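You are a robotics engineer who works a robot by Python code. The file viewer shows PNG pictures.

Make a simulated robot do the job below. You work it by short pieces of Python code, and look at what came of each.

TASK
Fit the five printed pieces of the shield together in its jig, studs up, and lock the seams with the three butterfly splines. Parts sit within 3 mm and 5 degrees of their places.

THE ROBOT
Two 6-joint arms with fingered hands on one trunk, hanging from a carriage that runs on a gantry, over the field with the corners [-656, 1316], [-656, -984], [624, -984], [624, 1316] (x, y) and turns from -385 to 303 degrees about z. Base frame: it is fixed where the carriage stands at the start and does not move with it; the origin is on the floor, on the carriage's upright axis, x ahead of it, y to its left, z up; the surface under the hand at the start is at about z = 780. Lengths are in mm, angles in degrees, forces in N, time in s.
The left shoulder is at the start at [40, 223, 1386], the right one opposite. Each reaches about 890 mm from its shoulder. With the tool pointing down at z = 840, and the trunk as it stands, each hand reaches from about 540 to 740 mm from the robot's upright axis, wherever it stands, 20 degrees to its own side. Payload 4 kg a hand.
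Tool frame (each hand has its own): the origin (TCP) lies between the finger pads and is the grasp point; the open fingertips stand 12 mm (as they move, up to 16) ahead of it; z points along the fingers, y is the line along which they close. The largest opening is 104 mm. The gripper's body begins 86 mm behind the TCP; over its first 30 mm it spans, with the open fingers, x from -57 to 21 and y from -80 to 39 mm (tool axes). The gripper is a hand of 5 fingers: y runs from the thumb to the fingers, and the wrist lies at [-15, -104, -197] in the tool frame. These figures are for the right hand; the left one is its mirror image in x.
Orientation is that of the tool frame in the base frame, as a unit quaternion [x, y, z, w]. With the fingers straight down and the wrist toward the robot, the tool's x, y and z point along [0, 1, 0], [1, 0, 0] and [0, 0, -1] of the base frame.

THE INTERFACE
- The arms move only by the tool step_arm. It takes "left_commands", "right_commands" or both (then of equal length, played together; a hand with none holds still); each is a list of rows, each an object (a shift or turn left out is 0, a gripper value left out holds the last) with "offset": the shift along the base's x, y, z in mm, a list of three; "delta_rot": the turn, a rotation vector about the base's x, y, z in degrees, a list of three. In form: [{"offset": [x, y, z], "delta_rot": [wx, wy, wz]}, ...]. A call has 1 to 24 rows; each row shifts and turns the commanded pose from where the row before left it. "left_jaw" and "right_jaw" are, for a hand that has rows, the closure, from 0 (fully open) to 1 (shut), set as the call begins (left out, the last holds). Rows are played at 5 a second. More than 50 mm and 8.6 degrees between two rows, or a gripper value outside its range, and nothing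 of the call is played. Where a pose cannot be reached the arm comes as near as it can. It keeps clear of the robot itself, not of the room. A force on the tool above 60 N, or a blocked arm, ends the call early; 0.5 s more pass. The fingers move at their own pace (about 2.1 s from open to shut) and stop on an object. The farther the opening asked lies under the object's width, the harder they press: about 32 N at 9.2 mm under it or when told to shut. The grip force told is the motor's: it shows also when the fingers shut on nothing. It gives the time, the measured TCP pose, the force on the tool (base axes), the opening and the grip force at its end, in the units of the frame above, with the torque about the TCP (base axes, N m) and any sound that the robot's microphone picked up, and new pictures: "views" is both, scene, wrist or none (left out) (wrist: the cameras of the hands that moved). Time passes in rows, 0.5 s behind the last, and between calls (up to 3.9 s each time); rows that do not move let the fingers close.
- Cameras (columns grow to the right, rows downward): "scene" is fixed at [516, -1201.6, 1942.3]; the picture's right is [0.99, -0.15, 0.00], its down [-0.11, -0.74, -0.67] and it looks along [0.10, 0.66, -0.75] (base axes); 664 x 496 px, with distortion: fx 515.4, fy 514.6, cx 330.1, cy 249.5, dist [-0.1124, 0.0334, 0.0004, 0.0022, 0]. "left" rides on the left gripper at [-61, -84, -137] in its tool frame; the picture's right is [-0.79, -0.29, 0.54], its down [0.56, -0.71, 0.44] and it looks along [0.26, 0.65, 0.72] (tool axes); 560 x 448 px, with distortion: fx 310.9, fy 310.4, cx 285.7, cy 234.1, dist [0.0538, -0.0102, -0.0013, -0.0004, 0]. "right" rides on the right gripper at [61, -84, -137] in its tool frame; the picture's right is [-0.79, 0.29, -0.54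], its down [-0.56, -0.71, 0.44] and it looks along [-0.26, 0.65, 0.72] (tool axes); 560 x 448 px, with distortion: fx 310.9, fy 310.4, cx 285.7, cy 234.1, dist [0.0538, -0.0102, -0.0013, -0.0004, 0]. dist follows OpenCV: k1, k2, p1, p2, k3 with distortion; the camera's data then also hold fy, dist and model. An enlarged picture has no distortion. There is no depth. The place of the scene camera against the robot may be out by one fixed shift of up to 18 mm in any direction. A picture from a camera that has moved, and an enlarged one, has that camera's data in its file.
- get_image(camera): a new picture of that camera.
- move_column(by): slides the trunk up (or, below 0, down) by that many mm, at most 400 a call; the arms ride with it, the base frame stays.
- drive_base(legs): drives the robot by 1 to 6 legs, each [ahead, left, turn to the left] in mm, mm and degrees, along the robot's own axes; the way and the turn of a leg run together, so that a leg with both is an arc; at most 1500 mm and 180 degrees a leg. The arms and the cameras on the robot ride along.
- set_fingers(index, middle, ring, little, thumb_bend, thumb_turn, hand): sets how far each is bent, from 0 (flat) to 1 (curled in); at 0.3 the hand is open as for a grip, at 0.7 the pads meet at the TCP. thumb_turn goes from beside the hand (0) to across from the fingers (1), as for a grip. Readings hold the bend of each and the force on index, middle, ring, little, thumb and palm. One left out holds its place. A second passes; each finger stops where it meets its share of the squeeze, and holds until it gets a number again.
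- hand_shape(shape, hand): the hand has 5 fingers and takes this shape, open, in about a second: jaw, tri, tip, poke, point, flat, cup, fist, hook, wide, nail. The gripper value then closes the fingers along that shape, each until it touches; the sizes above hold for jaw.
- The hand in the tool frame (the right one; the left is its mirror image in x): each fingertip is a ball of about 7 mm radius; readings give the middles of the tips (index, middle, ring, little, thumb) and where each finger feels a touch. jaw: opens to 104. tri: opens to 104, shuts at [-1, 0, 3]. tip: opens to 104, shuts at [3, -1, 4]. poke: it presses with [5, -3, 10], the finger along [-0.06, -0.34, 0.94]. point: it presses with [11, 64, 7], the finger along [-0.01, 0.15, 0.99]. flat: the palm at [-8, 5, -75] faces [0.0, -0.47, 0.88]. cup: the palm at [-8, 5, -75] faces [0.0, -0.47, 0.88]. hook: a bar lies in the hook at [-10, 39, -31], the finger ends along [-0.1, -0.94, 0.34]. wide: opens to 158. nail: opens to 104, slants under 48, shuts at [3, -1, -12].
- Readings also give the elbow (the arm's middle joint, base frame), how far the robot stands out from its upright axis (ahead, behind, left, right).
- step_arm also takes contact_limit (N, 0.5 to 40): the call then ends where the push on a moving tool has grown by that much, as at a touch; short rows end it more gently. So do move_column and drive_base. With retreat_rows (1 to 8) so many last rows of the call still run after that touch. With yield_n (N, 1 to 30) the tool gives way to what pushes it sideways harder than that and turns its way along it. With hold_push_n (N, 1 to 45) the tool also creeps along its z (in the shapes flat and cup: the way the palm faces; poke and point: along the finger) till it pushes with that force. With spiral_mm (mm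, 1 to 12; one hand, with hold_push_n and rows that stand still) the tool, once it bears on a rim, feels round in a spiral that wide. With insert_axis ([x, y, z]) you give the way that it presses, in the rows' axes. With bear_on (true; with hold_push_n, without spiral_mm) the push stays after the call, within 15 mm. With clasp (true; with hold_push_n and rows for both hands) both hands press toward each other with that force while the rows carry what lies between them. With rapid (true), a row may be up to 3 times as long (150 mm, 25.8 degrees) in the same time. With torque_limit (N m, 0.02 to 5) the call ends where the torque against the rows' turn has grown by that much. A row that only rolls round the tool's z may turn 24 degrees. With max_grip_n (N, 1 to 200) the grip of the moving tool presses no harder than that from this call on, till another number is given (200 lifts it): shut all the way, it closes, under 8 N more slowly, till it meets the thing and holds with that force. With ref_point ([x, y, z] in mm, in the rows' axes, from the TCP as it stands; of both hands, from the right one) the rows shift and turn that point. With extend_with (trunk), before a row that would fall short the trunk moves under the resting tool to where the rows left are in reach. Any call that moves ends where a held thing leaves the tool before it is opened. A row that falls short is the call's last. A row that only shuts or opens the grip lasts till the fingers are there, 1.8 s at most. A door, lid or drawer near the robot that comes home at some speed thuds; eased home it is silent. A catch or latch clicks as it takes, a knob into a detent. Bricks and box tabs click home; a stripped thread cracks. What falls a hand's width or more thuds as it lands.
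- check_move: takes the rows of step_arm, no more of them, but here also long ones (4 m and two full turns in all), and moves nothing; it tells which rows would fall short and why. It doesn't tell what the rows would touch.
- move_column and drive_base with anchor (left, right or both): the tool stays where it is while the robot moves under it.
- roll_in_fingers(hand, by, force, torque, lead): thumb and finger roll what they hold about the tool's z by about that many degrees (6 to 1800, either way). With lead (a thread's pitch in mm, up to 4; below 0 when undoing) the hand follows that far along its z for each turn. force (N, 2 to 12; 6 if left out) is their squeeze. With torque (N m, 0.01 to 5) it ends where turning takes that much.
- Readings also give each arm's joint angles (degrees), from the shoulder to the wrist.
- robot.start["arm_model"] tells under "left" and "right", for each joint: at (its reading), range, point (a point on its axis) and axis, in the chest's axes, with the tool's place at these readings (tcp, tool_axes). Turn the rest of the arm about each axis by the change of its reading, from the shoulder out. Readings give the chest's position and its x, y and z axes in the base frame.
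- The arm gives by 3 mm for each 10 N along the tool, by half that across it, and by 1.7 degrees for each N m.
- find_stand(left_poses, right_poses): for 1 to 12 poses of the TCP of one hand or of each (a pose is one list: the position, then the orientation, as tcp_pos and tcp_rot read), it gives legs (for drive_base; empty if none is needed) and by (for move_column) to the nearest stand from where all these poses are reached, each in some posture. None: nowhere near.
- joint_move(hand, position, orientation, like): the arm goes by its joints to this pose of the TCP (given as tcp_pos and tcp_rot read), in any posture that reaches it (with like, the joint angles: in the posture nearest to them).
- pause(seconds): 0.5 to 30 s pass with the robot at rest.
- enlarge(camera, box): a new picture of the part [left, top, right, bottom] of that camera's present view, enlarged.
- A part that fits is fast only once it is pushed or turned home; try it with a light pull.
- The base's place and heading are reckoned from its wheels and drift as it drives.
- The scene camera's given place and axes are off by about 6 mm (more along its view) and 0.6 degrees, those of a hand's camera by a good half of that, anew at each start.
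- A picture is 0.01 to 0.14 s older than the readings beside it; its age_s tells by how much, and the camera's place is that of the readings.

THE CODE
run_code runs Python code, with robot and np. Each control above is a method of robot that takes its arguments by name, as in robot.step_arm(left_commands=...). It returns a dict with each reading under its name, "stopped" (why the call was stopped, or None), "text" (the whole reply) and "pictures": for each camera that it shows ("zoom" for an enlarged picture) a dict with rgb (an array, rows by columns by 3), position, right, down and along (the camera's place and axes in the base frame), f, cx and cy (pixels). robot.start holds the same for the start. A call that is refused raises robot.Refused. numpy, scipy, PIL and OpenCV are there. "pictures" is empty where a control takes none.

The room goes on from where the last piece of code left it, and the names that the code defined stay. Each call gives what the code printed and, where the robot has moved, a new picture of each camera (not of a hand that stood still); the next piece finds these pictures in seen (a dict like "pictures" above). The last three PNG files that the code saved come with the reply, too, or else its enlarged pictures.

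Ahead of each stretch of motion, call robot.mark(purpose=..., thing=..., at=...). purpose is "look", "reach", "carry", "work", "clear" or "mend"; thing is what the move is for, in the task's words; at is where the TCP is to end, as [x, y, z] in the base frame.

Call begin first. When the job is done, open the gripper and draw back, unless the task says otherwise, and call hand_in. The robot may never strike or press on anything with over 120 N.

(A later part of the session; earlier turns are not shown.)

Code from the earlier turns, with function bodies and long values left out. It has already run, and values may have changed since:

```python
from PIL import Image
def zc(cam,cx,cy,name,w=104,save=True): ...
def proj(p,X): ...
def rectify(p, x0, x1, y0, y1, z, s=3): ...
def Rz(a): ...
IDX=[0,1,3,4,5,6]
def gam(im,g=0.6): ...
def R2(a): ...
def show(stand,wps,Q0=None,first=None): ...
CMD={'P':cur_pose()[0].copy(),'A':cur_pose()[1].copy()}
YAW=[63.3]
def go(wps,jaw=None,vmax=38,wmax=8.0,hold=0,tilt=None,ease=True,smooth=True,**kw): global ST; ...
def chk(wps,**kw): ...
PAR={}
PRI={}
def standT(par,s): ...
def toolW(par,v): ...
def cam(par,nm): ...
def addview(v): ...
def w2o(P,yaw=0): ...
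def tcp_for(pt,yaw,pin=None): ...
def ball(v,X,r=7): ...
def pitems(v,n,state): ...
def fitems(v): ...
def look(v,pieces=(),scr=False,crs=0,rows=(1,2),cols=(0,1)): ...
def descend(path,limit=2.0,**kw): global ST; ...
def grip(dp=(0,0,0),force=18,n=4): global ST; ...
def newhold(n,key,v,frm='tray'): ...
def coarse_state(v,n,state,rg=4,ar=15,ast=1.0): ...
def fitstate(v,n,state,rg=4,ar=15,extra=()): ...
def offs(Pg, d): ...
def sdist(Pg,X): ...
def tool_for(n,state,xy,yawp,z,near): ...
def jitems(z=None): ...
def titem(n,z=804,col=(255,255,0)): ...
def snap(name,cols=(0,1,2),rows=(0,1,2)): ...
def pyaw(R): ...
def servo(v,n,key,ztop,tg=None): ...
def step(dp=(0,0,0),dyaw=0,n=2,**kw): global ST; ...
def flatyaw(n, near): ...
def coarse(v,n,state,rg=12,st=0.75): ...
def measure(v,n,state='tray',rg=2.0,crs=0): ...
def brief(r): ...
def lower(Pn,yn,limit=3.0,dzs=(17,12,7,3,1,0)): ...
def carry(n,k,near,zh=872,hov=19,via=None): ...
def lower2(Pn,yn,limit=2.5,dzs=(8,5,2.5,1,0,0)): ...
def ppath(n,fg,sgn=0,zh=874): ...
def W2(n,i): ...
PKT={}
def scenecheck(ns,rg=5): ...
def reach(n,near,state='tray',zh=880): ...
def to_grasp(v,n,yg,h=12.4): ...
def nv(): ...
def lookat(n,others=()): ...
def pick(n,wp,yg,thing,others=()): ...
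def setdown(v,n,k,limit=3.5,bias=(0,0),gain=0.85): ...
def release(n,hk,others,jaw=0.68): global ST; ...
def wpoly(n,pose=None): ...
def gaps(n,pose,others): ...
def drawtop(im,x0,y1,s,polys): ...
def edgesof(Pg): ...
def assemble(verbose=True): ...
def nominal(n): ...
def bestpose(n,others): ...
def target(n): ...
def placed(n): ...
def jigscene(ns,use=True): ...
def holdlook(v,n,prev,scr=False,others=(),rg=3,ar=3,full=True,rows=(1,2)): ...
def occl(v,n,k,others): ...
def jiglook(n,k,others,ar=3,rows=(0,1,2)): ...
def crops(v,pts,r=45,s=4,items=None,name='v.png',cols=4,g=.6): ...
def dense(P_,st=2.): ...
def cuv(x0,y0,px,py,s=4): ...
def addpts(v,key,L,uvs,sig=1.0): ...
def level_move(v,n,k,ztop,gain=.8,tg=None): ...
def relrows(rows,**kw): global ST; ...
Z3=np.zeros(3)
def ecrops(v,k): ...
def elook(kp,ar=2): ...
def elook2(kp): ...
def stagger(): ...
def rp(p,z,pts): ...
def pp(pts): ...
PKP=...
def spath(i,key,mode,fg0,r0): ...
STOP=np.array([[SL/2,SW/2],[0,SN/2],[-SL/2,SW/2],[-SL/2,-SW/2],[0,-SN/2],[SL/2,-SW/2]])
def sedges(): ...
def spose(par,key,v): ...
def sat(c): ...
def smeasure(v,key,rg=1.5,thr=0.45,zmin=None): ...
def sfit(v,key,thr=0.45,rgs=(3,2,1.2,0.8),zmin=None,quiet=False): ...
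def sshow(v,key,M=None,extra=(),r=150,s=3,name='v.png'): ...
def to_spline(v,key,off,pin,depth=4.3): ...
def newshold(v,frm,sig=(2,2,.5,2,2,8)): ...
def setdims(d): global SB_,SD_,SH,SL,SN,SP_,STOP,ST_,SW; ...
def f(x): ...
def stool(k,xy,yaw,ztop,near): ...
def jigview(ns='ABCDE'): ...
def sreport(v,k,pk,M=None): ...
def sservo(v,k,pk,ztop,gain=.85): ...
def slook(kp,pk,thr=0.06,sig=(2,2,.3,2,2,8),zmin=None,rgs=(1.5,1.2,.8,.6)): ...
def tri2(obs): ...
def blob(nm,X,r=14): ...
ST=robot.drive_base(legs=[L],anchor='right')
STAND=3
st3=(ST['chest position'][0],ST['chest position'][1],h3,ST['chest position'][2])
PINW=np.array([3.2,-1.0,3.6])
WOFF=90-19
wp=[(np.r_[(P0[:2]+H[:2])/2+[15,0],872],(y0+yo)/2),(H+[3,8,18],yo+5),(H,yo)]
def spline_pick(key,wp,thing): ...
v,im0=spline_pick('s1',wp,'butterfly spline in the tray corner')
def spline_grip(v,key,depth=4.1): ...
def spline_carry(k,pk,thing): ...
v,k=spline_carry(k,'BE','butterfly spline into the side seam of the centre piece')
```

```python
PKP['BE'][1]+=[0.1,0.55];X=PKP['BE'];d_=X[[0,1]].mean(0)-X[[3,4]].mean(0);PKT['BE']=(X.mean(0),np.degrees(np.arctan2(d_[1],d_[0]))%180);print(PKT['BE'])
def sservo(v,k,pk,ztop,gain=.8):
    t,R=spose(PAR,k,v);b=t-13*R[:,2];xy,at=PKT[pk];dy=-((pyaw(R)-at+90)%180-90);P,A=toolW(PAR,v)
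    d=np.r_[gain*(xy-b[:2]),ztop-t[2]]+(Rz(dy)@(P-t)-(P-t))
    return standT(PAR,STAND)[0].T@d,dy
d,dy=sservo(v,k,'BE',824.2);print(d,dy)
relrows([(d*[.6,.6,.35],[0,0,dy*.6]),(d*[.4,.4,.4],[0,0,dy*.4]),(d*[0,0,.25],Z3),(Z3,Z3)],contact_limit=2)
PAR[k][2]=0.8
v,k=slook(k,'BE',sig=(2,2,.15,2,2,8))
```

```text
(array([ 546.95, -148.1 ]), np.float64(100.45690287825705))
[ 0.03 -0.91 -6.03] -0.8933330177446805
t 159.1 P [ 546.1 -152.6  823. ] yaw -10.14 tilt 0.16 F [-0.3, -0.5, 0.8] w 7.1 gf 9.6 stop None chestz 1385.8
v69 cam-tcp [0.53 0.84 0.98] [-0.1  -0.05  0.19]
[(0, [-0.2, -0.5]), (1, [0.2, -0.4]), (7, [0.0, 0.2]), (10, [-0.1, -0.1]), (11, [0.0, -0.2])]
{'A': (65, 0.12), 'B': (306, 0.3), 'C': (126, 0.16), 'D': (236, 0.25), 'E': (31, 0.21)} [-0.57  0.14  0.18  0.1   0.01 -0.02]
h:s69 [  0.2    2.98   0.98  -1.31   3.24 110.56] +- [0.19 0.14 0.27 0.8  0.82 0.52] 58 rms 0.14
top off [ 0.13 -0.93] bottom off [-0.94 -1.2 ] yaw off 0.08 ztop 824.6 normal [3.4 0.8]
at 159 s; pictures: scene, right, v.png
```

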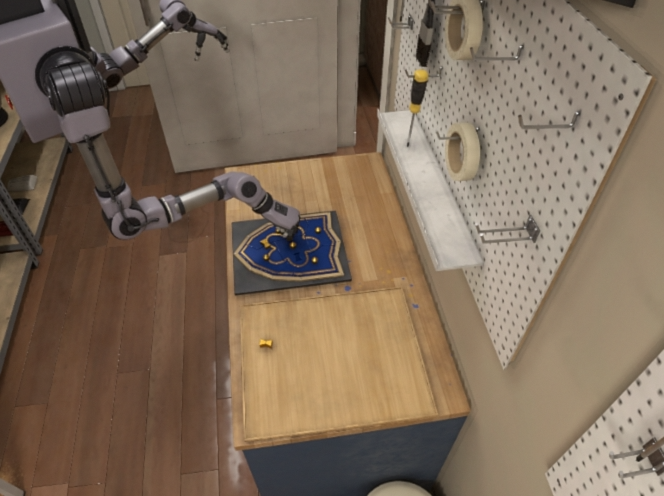

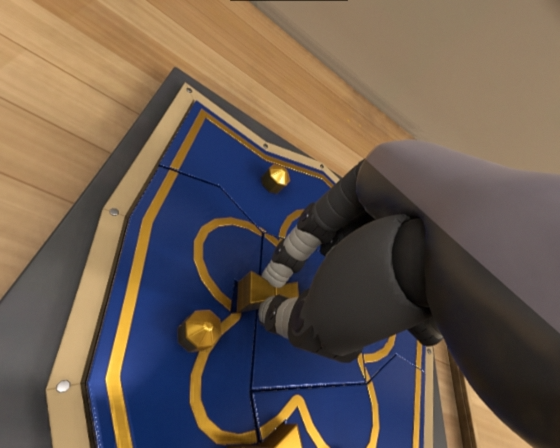

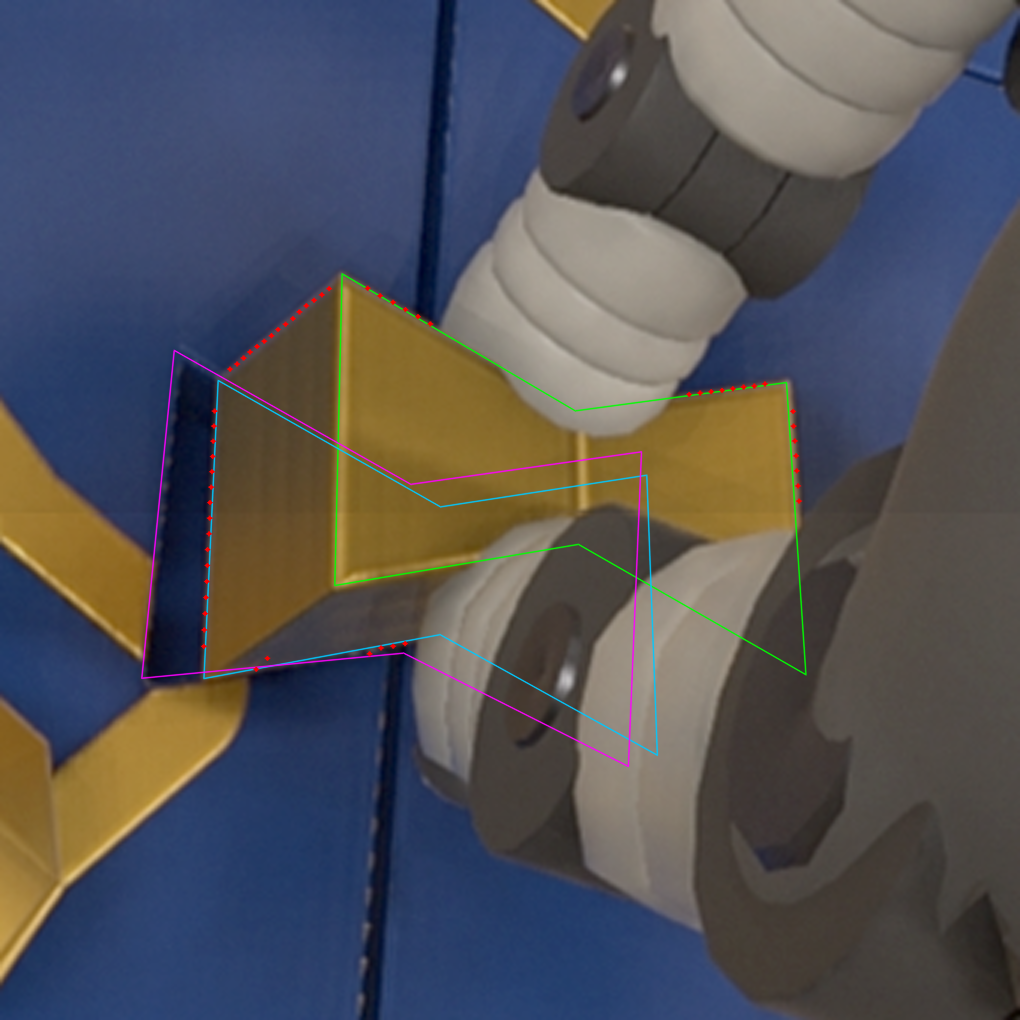

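```python
relrows([([0.55,0.85,-0.4],Z3),([0,0,-0.8],Z3),(Z3,Z3)],contact_limit=2)
PAR[k][2]=0.8
v,k=slook(k,'BE',sig=(2,2,.15,2,2,8))
```

```text
t 159.9 P [ 547.  -152.5  822.4] yaw -10.14 tilt 0.16 F [-0.4, -0.4, -0.3] w 7.1 gf 9.9 stop None chestz 1385.8
v70 cam-tcp [-0.92  0.37 -1.34] [0.06 0.12 0.24]
[(0, [-1.1, -0.7]), (1, [-0.7, -0.5]), (7, [-1.0, 0.1]), (10, [-1.4, -0.1]), (11, [-1.0, -0.3])]
{'A': (66, 0.1), 'B': (303, 0.27), 'C': (120, 0.17), 'D': (231, 0.26), 'E': (36, 0.25)} [ 0.53  0.37 -0.03  0.01 -0.07 -0.05]
h:s70 [  0.19   2.98   1.03  -1.33   3.46 110.67] +- [0.22 0.14 0.32 0.78 0.74 0.49] 64 rms 0.12
top off [ 1.41 -0.83] bottom off [ 0.26 -1.09] yaw off 0.18 ztop 822.7 normal [3.6 0.8]
at 160 s; pictures: scene, v.png
```

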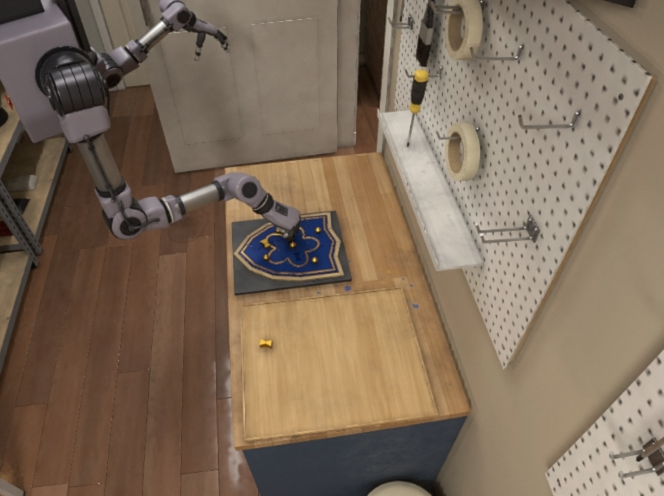

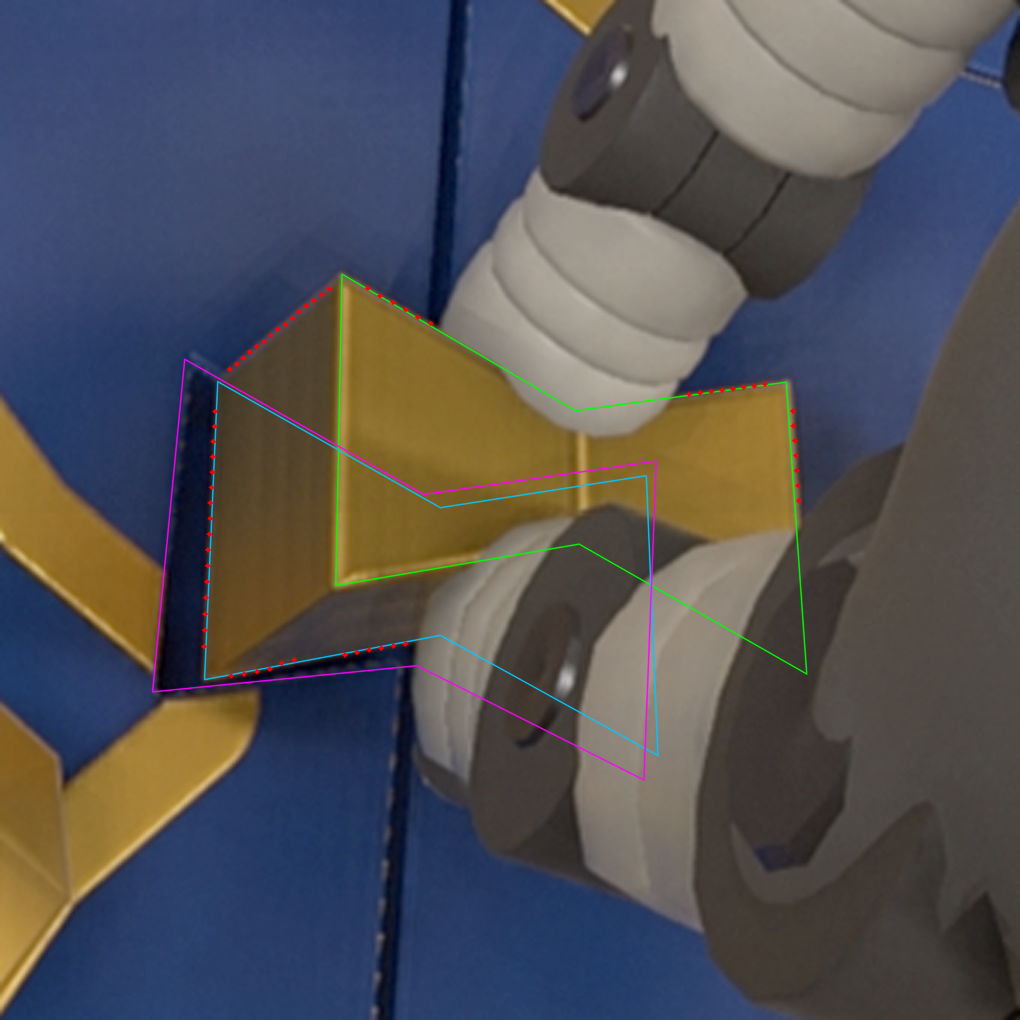

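```python
relrows([([-0.25,0.75,0],Z3),(Z3,Z3),(Z3,Z3)]+[([0,0,-1],Z3)]*8,contact_limit=4)
print(ST['right_finger forces'],ST.get('right_touch'))
PAR[k][2]=0.8
v,k=slook(k,'BE',sig=(2,2,.5,2,2,8),zmin=807.5)
```

```text
t 161.9 P [ 548.1 -149.9  821.3] yaw -10.14 tilt 0.16 F [0.4, 0.1, 0.4] w 7.8 gf 9.8 stop stopped in row 7 (right hand): the force on the tool changed by as much as was asked; the commanded pose now lies on the row's line, as far along as the tool got chestz 1385.8
[9.2, 0.0, 0.0, 0.0, 9.3, 0.0] [[4.6, 3.4, 2.2], None, None, None, [1.9, -5.1, 2.4]]
v71 cam-tcp [-0.63 -0.23 -0.23] [0.02 0.08 0.23]
[(0, [0.9, 0.3]), (1, [0.7, 0.5]), (7, [0.4, -0.2]), (10, [0.8, 0.2]), (11, [1.1, 0.3])]
{'A': (68, 0.13), 'B': (301, 0.14), 'C': (117, 0.16), 'D': (220, 0.24), 'E': (33, 0.2)} [-0.54 -0.66 -0.84  0.04 -0.11  0.01]
h:s71 [  0.12   2.98   0.92  -0.55   0.42 107.9 ] +- [0.31 0.2  0.5  0.9  1.32 0.58] 35 rms 0.04
top off [1.5  0.45] bottom off [1.36 0.27] yaw off -2.53 ztop 821.3 normal [0.5 0.6]
at 162 s; pictures: scene, v.png
```

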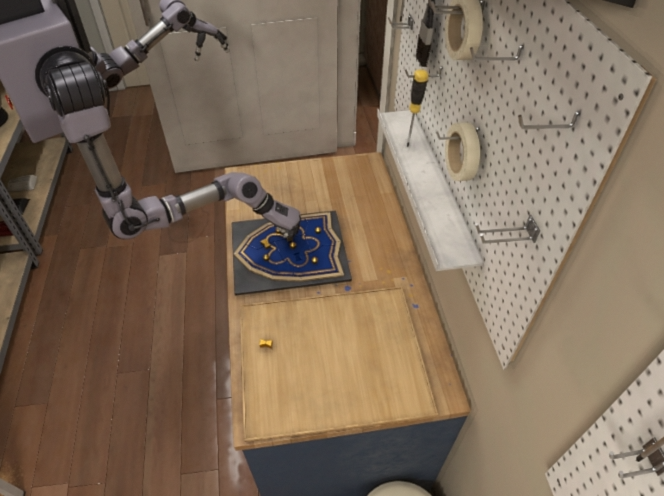

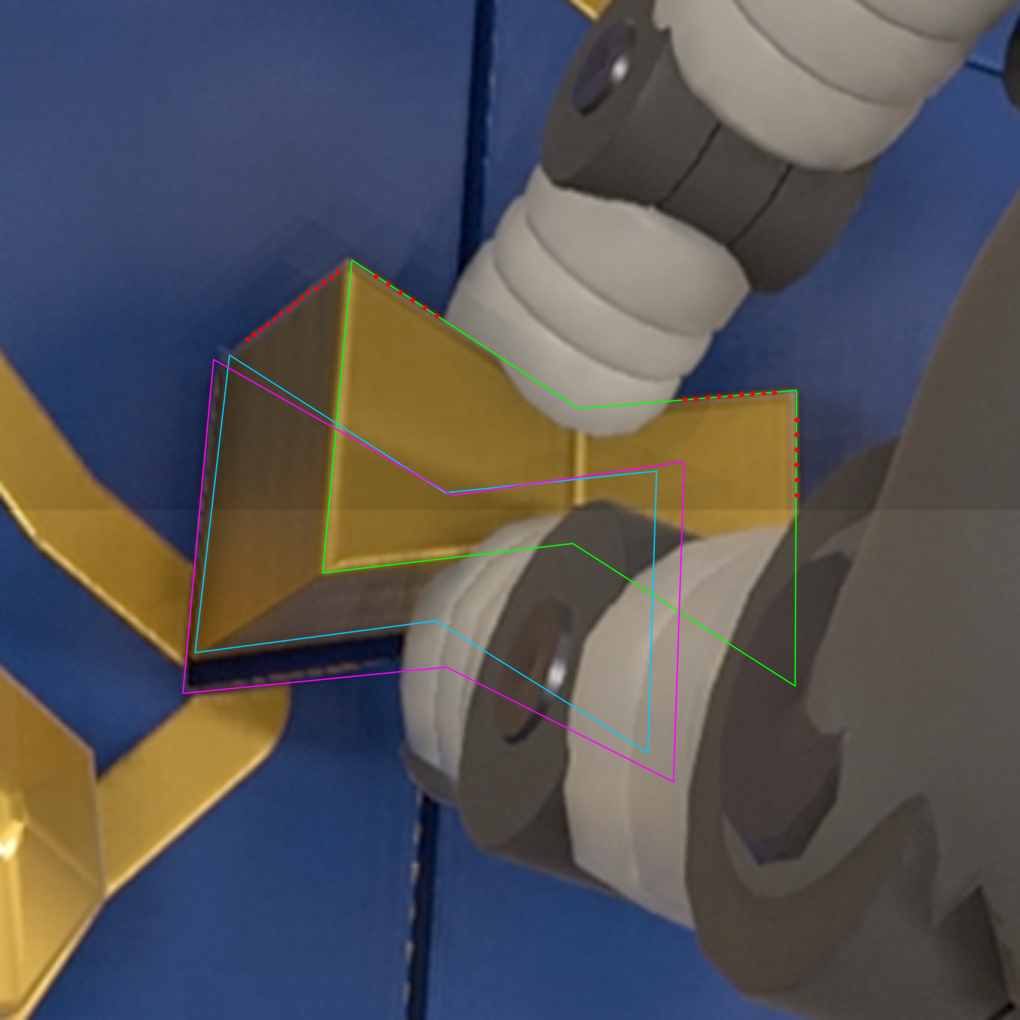

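```python
robot.mark(purpose='mend',thing='butterfly spline into the side seam of the centre piece',at=[546,-151,816.5])
relrows([([-0.6,0,0.3],[0,0,1.0]),([-0.7,-0.1,0],[0,0,1.0]),(Z3,Z3)],contact_limit=3)
PAR[k][2]=0.8
v,k=slook(k,'BE',sig=(2,2,.3,2,2,8))
```

```text
t 162.6 P [ 545.9 -151.6  820.5] yaw -8.19 tilt 0.11 F [-0.1, -0.3, 0.2] w 7.8 gf 10.0 stop None chestz 1385.8
v72 cam-tcp [2.22 1.28 0.65] [-0.03 -0.17  0.01]
[(0, [0.1, 0.1]), (1, [0.5, 0.1]), (2, [0.8, 0.0]), (7, [0.4, 0.9]), (10, [-0.1, 0.6]), (11, [0.2, 0.4])]
{'A': (74, 0.1), 'B': (308, 0.16), 'C': (115, 0.18), 'D': (212, 0.23), 'E': (33, 0.22)} [-0.81 -0.27 -0.03 -0.01 -0.13 -0.09]
h:s72 [ -0.97   3.61   2.76   0.19   2.6  108.66] +- [0.35 0.17 0.55 0.79 0.76 0.54] 62 rms 0.09
top off [-0.62  0.69] bottom off [-1.38  0.83] yaw off -0.05 ztop 823.5 normal [ 2.4 -0.4]
at 163 s; pictures: scene, v.png
```

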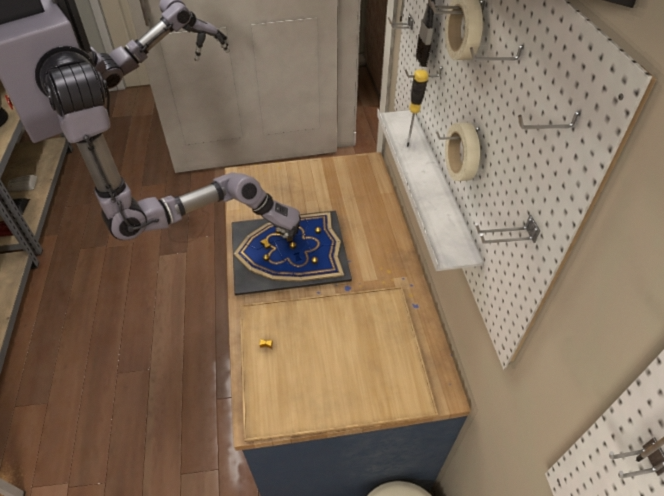

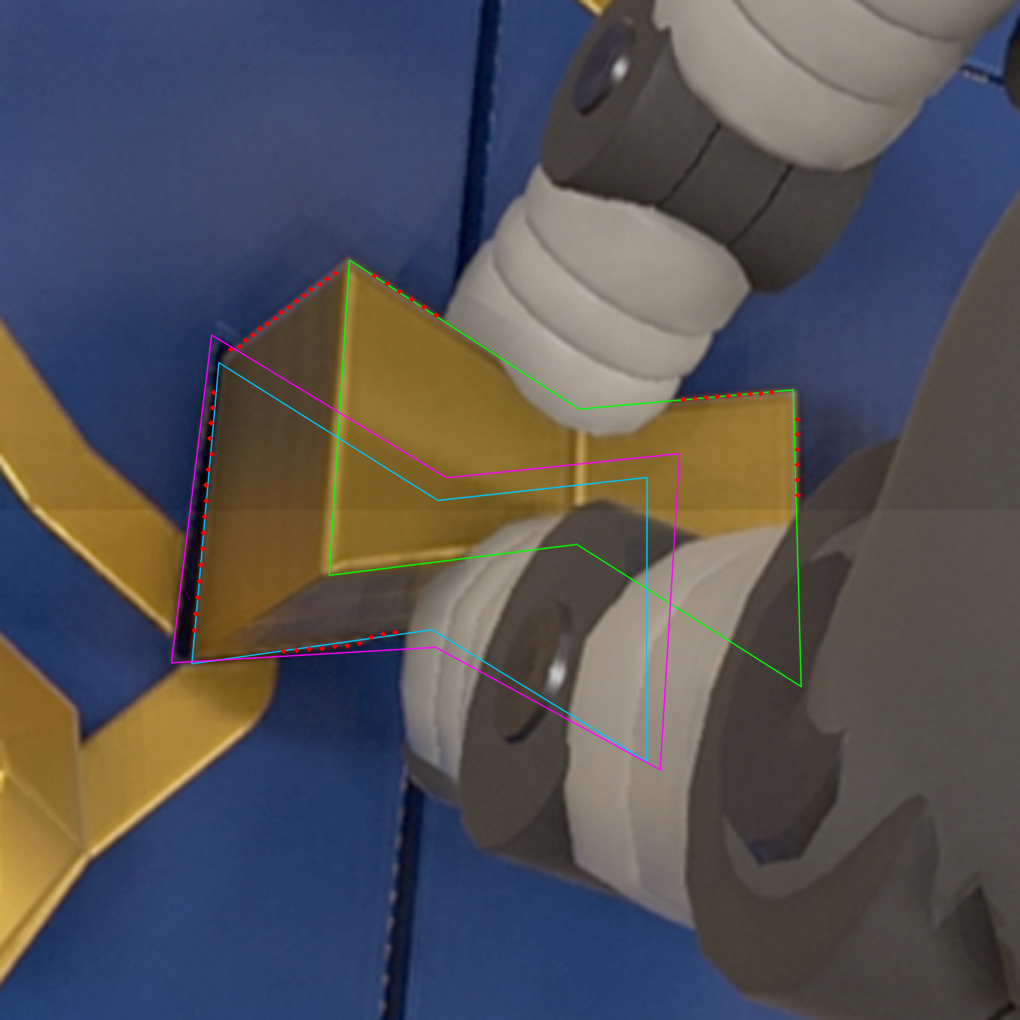

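```python
relrows([([0.25,-0.2,-0.5],Z3)]+[([0,0,-1],Z3)]*7,contact_limit=3)
print(ST['right_finger forces'],ST.get('right_touch'))
PAR[k][2]=2.2
v,k=slook(k,'BE',sig=(2,2,.5,2,2,8),zmin=807.5)
```

```text
t 164.8 P [ 546.6 -150.5  816.7] yaw -8.19 tilt 0.23 F [-0.7, -0.1, 0.6] w 7.5 gf 10.4 stop stopped in row 8 (right hand): the force on the tool changed by as much as was asked; the commanded pose now lies on the row's line, as far along as the tool got chestz 1385.8
[8.7, 0.0, 0.1, 0.0, 9.4, 0.0] [[5.2, 4.2, 3.0], None, None, None, [2.5, -5.2, 3.3]]
v73 cam-tcp [-0.13 -0.22 -0.54] [-0.03 -0.12 -0.01]
[(0, [-0.3, 0.1]), (1, [-0.0, 0.1]), (2, [0.2, 0.0]), (7, [0.1, 0.1]), (10, [-0.2, 0.4]), (11, [-0.0, 0.3])]
{'A': (74, 0.09), 'B': (305, 0.22), 'C': (112, 0.21), 'D': (208, 0.22), 'E': (31, 0.42)} [-0.07 -0.43 -0.39  0.09 -0.11 -0.1 ]
h:s73 [ -0.74   3.45   2.3   -0.32   1.56 108.12] +- [0.32 0.19 0.49 1.02 1.41 0.61] 31 rms 0.04
top off [-0.14  0.69] bottom off [-0.65  0.64] yaw off -0.61 ztop 818.3 normal [1.6 0.2]
at 165 s; pictures: scene, right, v.png
```

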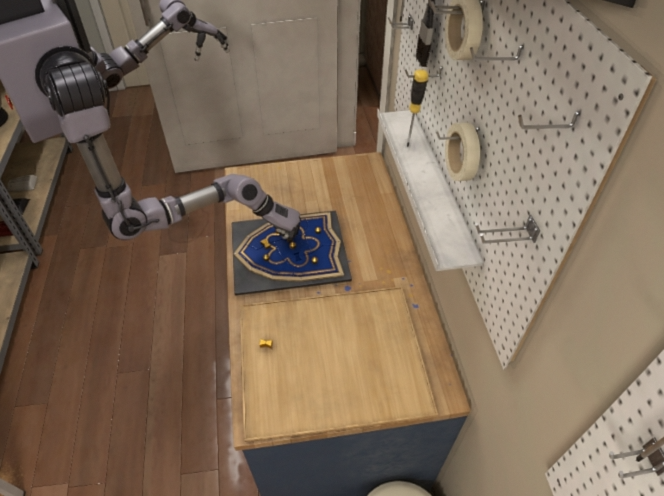

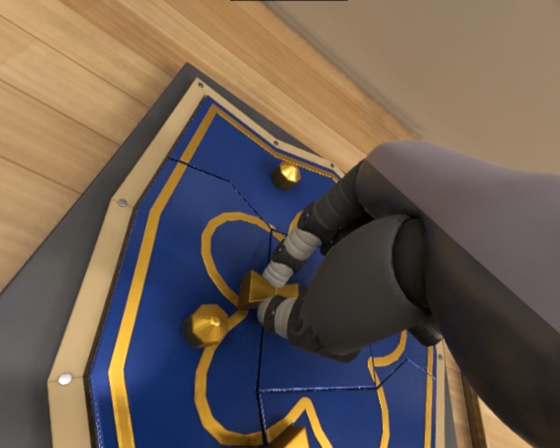

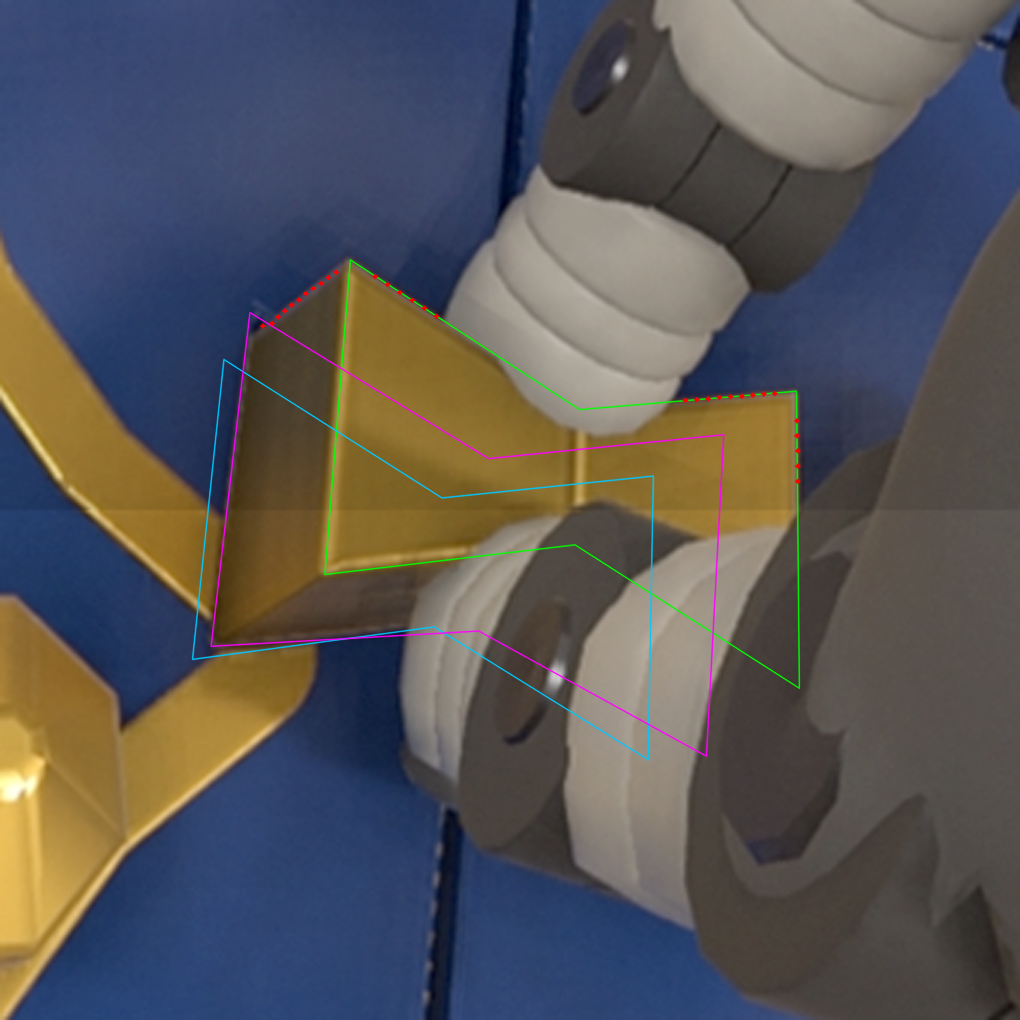

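```python
def srelease(pk,thing,up=(3,9,14,10)):
    robot.mark(purpose='clear',thing=thing,at=[float(a) for a in CMD['P']+[0,0,sum(up)]])
    relrows([([0,0,0.3],Z3),(Z3,Z3),(Z3,Z3)]+[([0,0,u],Z3) for u in up],right_jaw=0.73)
    v=jigview();xy,at=PKT[pk]
    zc('scene',*proj(cam(PAR,'scene0'),np.r_[xy,817])[0],'sQ',w=104,save=False)
    ims=[rectify(cam(PAR,nm),xy[0]-25,xy[0]+25,xy[1]-25,xy[1]+25,817.0,14)[0] for nm in (v,'sQ')]
    Image.fromarray(np.hstack([drawtop(im,xy[0]-25,xy[1]+25,14,[(STOP@R2(at).T+xy,(0,255,0))]) for im in ims])).save('v.png');print(cam(PAR,v)['position'])
    return v
v=srelease('BE','butterfly spline in the side seam of the centre piece')
zc('scene',262,325,'sP1',save=False);PRI['s2'][0][2]=806.6;sfit('sP1','s2')
e=PAR['s2'];yg=e[5]+WOFF-180;H,yo=w2o(tcp_for(e[:3]+[0,0,24],yg,PINW),yg);P0=CMD['P'].copy();y0=YAW[0]
wp=[(P0+[-4,-14,10],y0-4),(np.r_[(P0[:2]+H[:2])/2,870],(y0+yo)/2),(H+[3,8,18],yo+4),(H,yo)]
t,at=PKT['AE'];yt=at+WOFF-180;Pt=tcp_for(np.r_[t,813],yt,PINW)
full=wp+[(H-[0,0,28],yo),(H+[0,0,30],yo),(Pt+[0,0,45],yt),(Pt,yt)]
chk(full);show(st3,full,np.array(ST['right_joint angles'])[IDX],(P0,y0))
```

```text
t 167.7 P [ 547.3 -151.5  850.9] yaw -8.19 tilt 0.23 F [-0.1, -0.1, -0.3] w 26.7 gf 0.1 stop None chestz 1385.8
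v74 cam-tcp [-1.63  0.87  1.66] [-0.02 -0.14 -0.04]
[(0, [-0.2, -0.2]), (1, [0.2, -0.2]), (2, [0.4, -0.2]), (7, [0.2, 0.2]), (10, [-0.3, 0.3]), (11, [-0.1, 0.1])]
{'A': (30, 0.07), 'B': (308, 0.19), 'C': (121, 0.42), 'D': (241, 0.28), 'E': (27, 0.33)} [ 0.07 -0.22  0.03  0.15  0.1  -0.12]
[473.08 -79.61 989.39]
s2 [ 453.13 -496.92  806.6     0.     -0.    -14.14] +- [0.04 0.05 0.05 0.01 0.01 0.22] 125 rms 0.19
34 rows
every row is in reach
[ 541. -165.  863.] -12 Q [ -8.   6. 102. -19. -66.  44.] e 0.0 sv 94 dq 4 mg 29 [  22. -260. -343.]
[ 497. -323.  870.] -66 Q [-15.  22. 103. -16. -92.  96.] e 0.0 sv 89 dq 7 mg 23 [ -11. -351. -317.]
[ 452. -488.  852.] -119 Q [ -20.   46.   91.   26. -102.  147.] e 0.0 sv 61 dq 7 mg 12 [ -14. -471. -235.]
[ 449. -496.  834.] -123 Q [ -18.   44.   86.   25. -101.  148.] e 0.0 sv 65 dq 5 mg 14 [  -7. -462. -245.]
[ 449. -496.  806.] -123 Q [-14.  39.  79.  20. -97. 144.] e 0.0 sv 73 dq 7 mg 18 [   5. -442. -265.]
[ 449. -496.  864.] -123 Q [ -22.   50.   93.   32. -103.  153.] e 0.0 sv 54 dq 7 mg 12 [ -15. -486. -217.]
[ 565. -230.  862.] -11 Q [-10.  20. 101.  -7. -62.  47.] e 0.0 sv 57 dq 7 mg 12 [  11. -338. -325.]
[ 565. -230.  817.] -11 Q [ -9.  17.  92. -10. -54.  47.] e 0.0 sv 89 dq 9 mg 40 [  17. -323. -330.]
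at 168 s; pictures: scene, right, v.png
```

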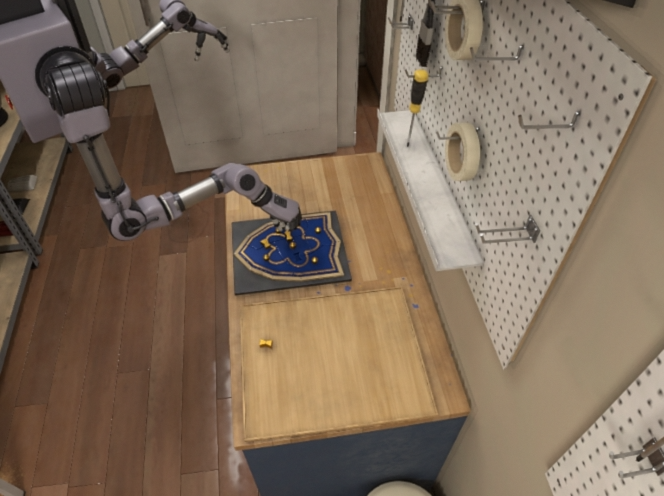

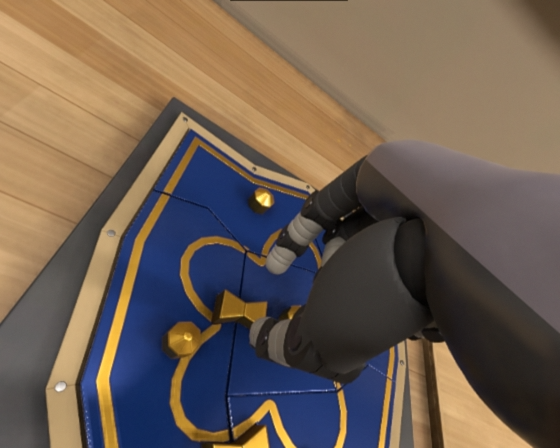

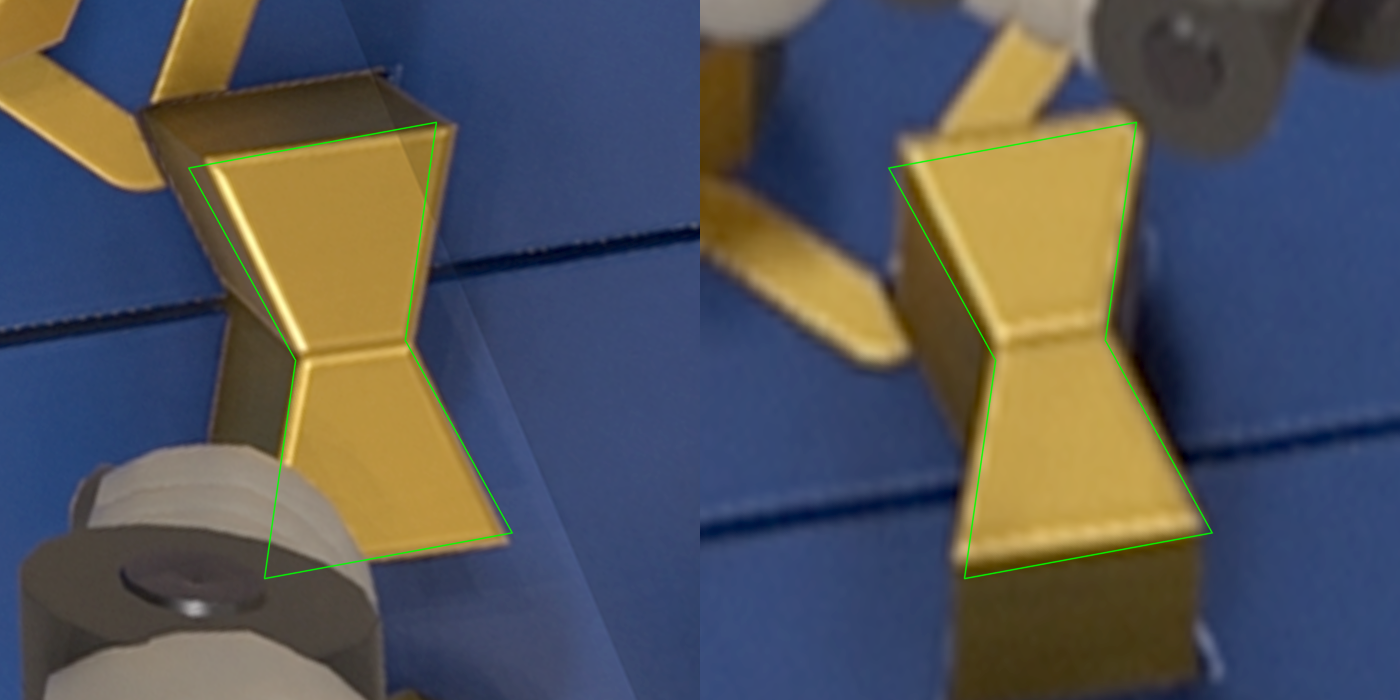

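```python
v,im0=spline_pick('s2',wp,'last butterfly spline')
assert np.abs(PAR['s2'][:2]-[453.1,-496.9]).max()<2.5
v,k=spline_grip(v,'s2',3.7)
```

```text
t 171.2 P [ 451.  -496.   833.3] yaw -123.24 tilt 0.16 F [-0.6, 0.1, -0.1] w 25.6 gf 0.0 stop None chestz 1385.8
v75 cam-tcp [0.99 0.02 0.07] [-0.13 -0.01  0.16]
[ 453.13 -496.92  806.6     0.     -0.    -14.14]
s2 [ 453.8  -497.05  806.58   -0.      0.    -15.44] +- [0.06 0.05 0.06 0.01 0.01 0.27] 98 rms 0.19
hand view - scene [ 0.67 -0.12 -0.02 -0.    0.   -1.3 ]
to go [ -1.67  -0.13 -26.85] dyaw -1.30
t 172.9 P [ 447.9 -495.4  807.1] yaw -124.44 tilt 0.16 F [0.8, -1.1, 0.6] w 25.6 gf 0.0 stop None chestz 1385.8
v76 cam-tcp [ 2.2  -0.81 -0.64] [-0.18  0.02  0.06]
s2 [ 453.35 -497.11  806.59   -0.      0.    -14.29] +- [0.06 0.04 0.05 0.01 0.01 0.21] 116 rms 0.15
change [-0.45 -0.06  0.01  0.   -0.    1.14]
to go [ 0.35 -0.44 -0.29] dyaw 1.09
t 175.3 P [ 450.5 -495.2  806. ] yaw -124.44 tilt 0.16 F [-0.9, -0.4, -0.1] w 7.6 gf 9.9 stop None chestz 1385.8
[8.2, 0.0, 0.1, 0.0, 7.8, 0.0] [6.1, 6.3, 3.1] [-0.7, -11.6, 1.7]
v77 cam-tcp [-0.18 -1.2   0.03] [-0.22  0.05  0.07]
[ -0.1    2.56   0.57   0.     0.   110.08]
h:s77 [ -2.55   1.94   0.55  -0.68  -0.8  112.11] +- [0.17 0.12 0.25 0.7  0.53 0.41] 78 rms 0.12
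at 175 s; pictures: scene, right, v.png
```

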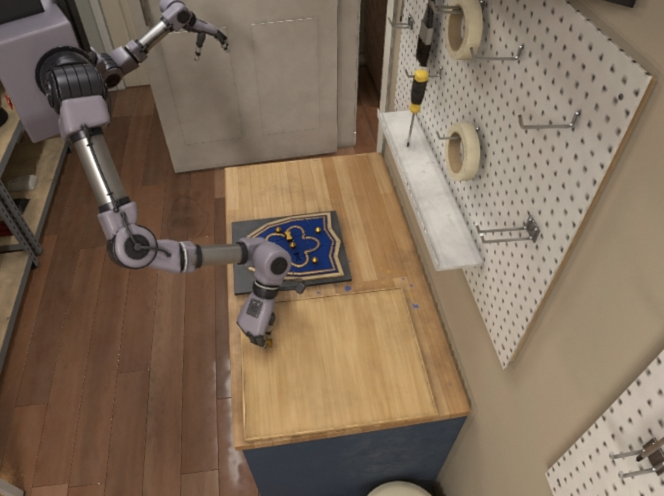

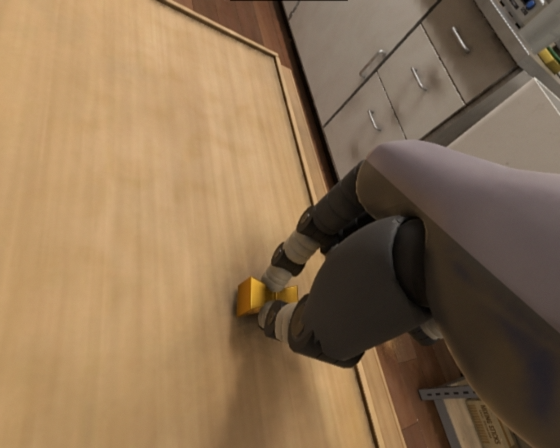

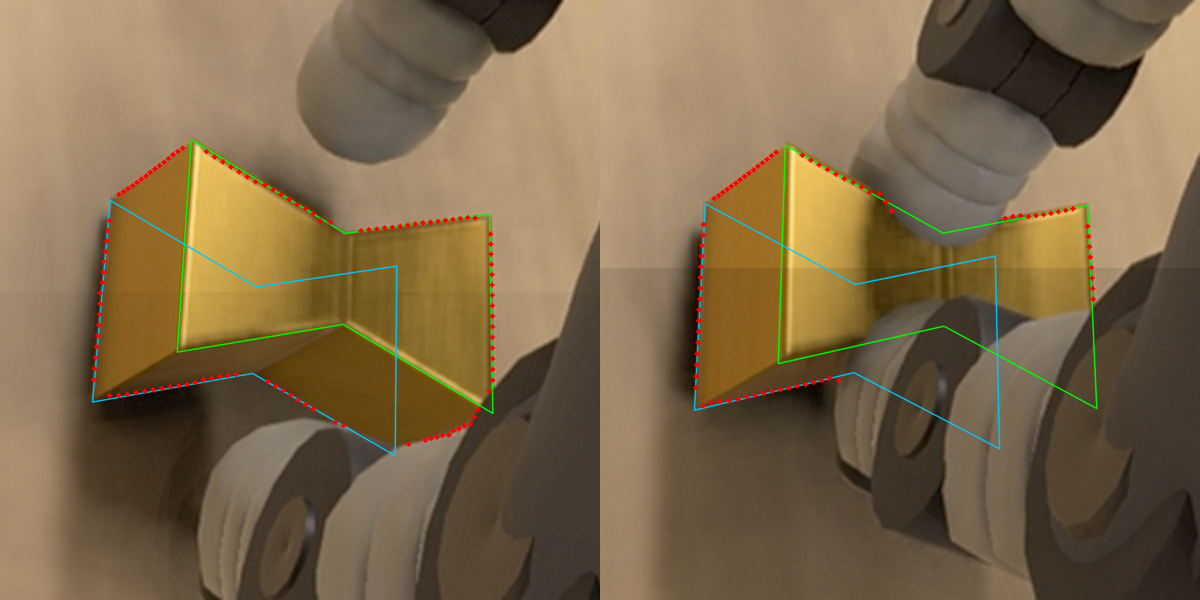

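```python
v,k=spline_carry(k,'AE','last butterfly spline to the pocket between the second corner piece and the centre piece')
print(ST['right_tcp_pos'] if 'right_tcp_pos' in ST else ST.keys())
```

```text
[ 566.18 -229.3   816.45] -10.682009448223688
t 179.4 P [ 568.7 -228.9  830.8] yaw -10.96 tilt 0.16 F [0.3, -0.5, -0.2] w 7.7 gf 9.8 stop None chestz 1385.8
v78 cam-tcp [-1.22 -0.88 -0.65] [-0.13  0.18  0.13]
[(0, [0.7, -0.4]), (9, [0.8, -0.6]), (10, [0.9, -0.4]), (11, [0.9, -0.4])]
{'A': (107, 0.22), 'B': (101, 0.15), 'C': (81, 0.18), 'D': (292, 0.24), 'E': (114, 0.36)} [-0.34  0.33 -0.84  0.08 -0.   -0.08]
h:s78 [ -2.32   2.28   0.62  -0.14   0.5  110.45] +- [0.17 0.13 0.21 0.79 0.8  0.56] 51 rms 0.28
top off [ 1.75 -0.  ] bottom off [1.57 0.04] yaw off 1.04 ztop 830.3 normal [ 0.6 -0.1]
[568.7, -228.9, 830.8]
at 179 s; pictures: scene, right, v.png
```

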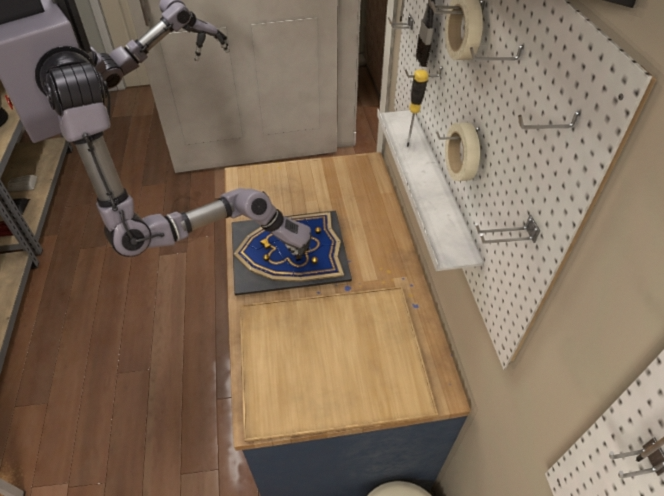

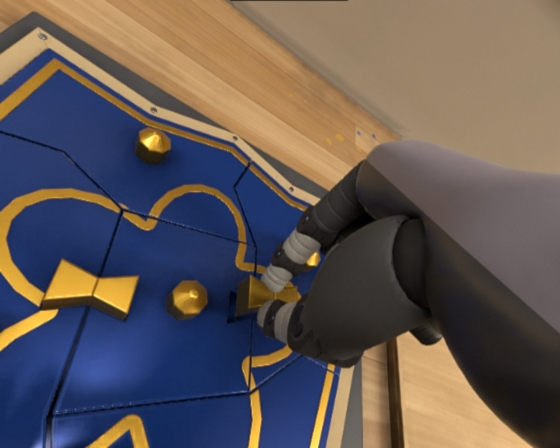

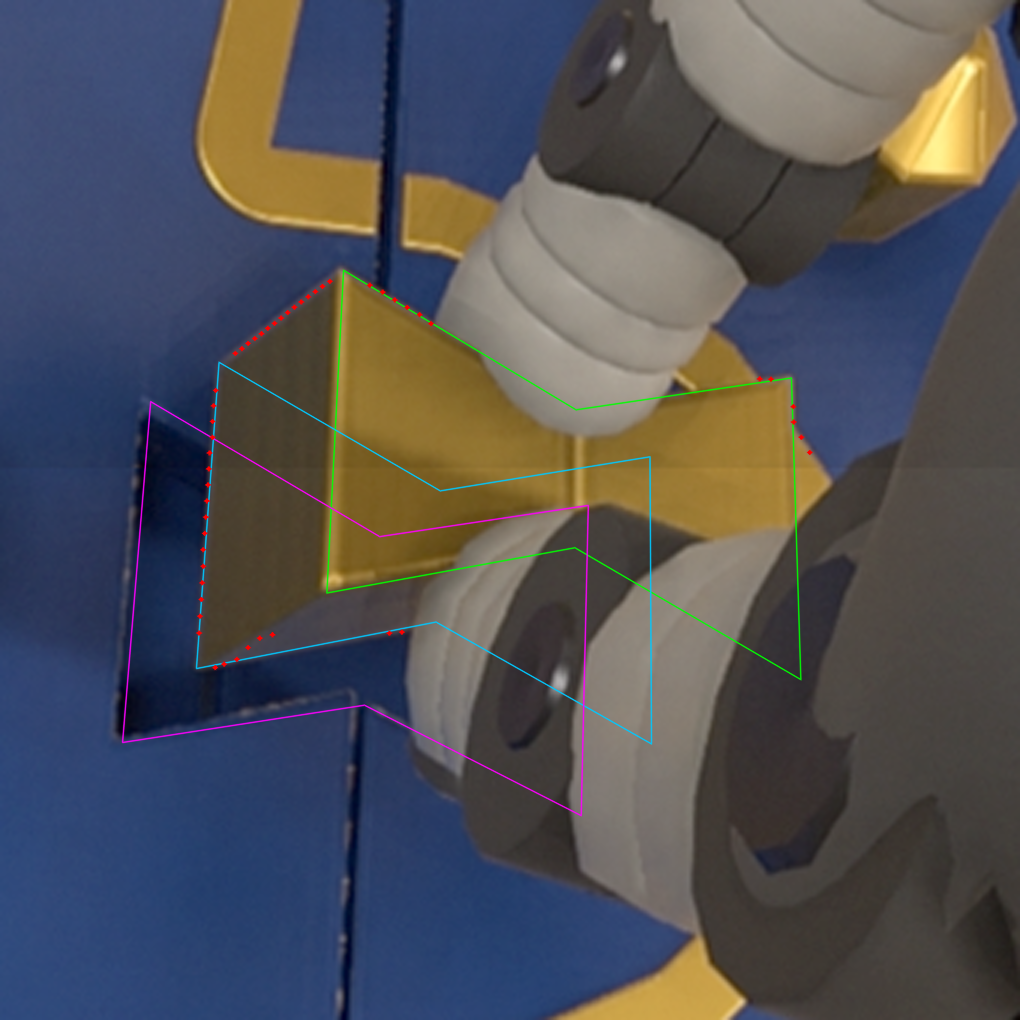

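```python
xy,at=PKT['AE']
im=rectify(cam(PAR,v),xy[0]-25,xy[0]+25,xy[1]-20,xy[1]+30,806.8,20)[0]
im2=drawtop(gam(im,.6),xy[0]-25,xy[1]+30,20,[(PKP['AE'],(255,0,255))])
Image.fromarray(im2).save('v.png')
print(PKP['AE'],cam(PAR,v)['position'])
d,dy=sservo(v,k,'AE',824.2);print(d,dy)
```

```text
[[ 552.62 -212.75]
 [ 572.62 -209.25]
 [ 569.75 -225.75]
 [ 576.88 -239.75]
 [ 557.38 -242.75]
 [ 559.38 -227.  ]] [ 497.39 -154.4   967.33]
[-1.34 -0.06 -6.06] -1.0426365485662927
at 179 s; pictures: v.png
```

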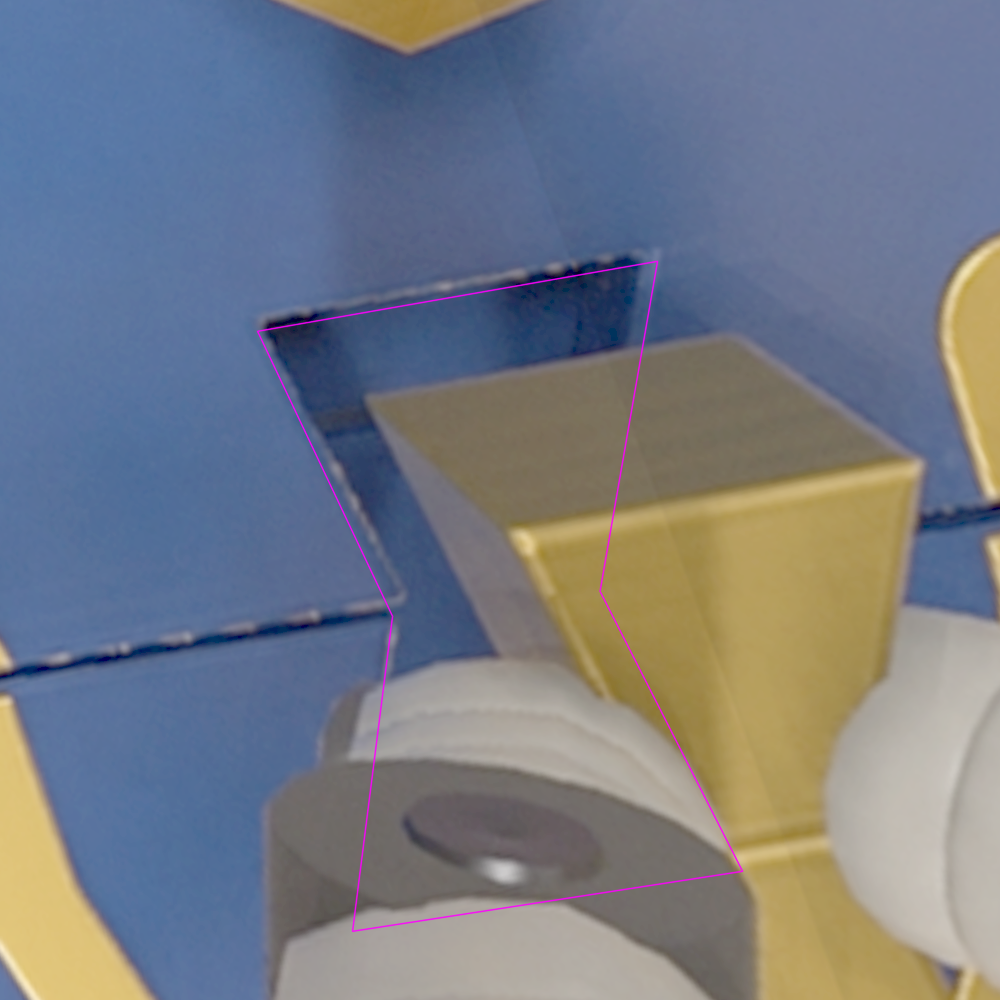

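```python
PKT['AE']=(PKT['AE'][0]+[0,0.3],99.3);PKP['AE']=PKP['AE']+[0,0.3]
d,dy=sservo(v,k,'AE',824.2,gain=1.0);print(d,dy)
d[0]-=0.2
relrows([(d*[.6,.6,.4],Z3),(d*[.4,.4,.4],Z3),(d*[0,0,.2],Z3),(Z3,Z3),(Z3,Z3)],contact_limit=2)
v,k=slook(k,'AE',sig=(2,2,.15,2,2,8))
```

```text
[-1.63  0.26 -6.06] -0.203924691137658
t 180.6 P [ 566.1 -228.7  824.1] yaw -10.96 tilt 0.23 F [-0.7, 0.5, -0.8] w 7.7 gf 10.1 stop None chestz 1385.8
v79 cam-tcp [-1.41  1.17 -0.52] [ 0.01 -0.08  0.03]
[(0, [-0.2, 0.1]), (9, [-0.5, 0.7]), (10, [-0.4, 0.5]), (11, [-0.1, 0.4])]
{'A': (105, 0.19), 'B': (109, 0.15), 'C': (92, 0.2), 'D': (290, 0.24), 'E': (114, 0.35)} [-0.05 -0.52 -0.06  0.02 -0.02 -0.07]
h:s79 [ -2.31   2.29   0.66   0.29   0.31 110.68] +- [0.13 0.12 0.15 0.8  0.86 0.47] 57 rms 0.23
top off [-0.64  0.08] bottom off [-0.74  0.25] yaw off 0.40 ztop 824.5 normal [ 0.3 -0.5]
at 181 s; pictures: scene, right, v.png
```

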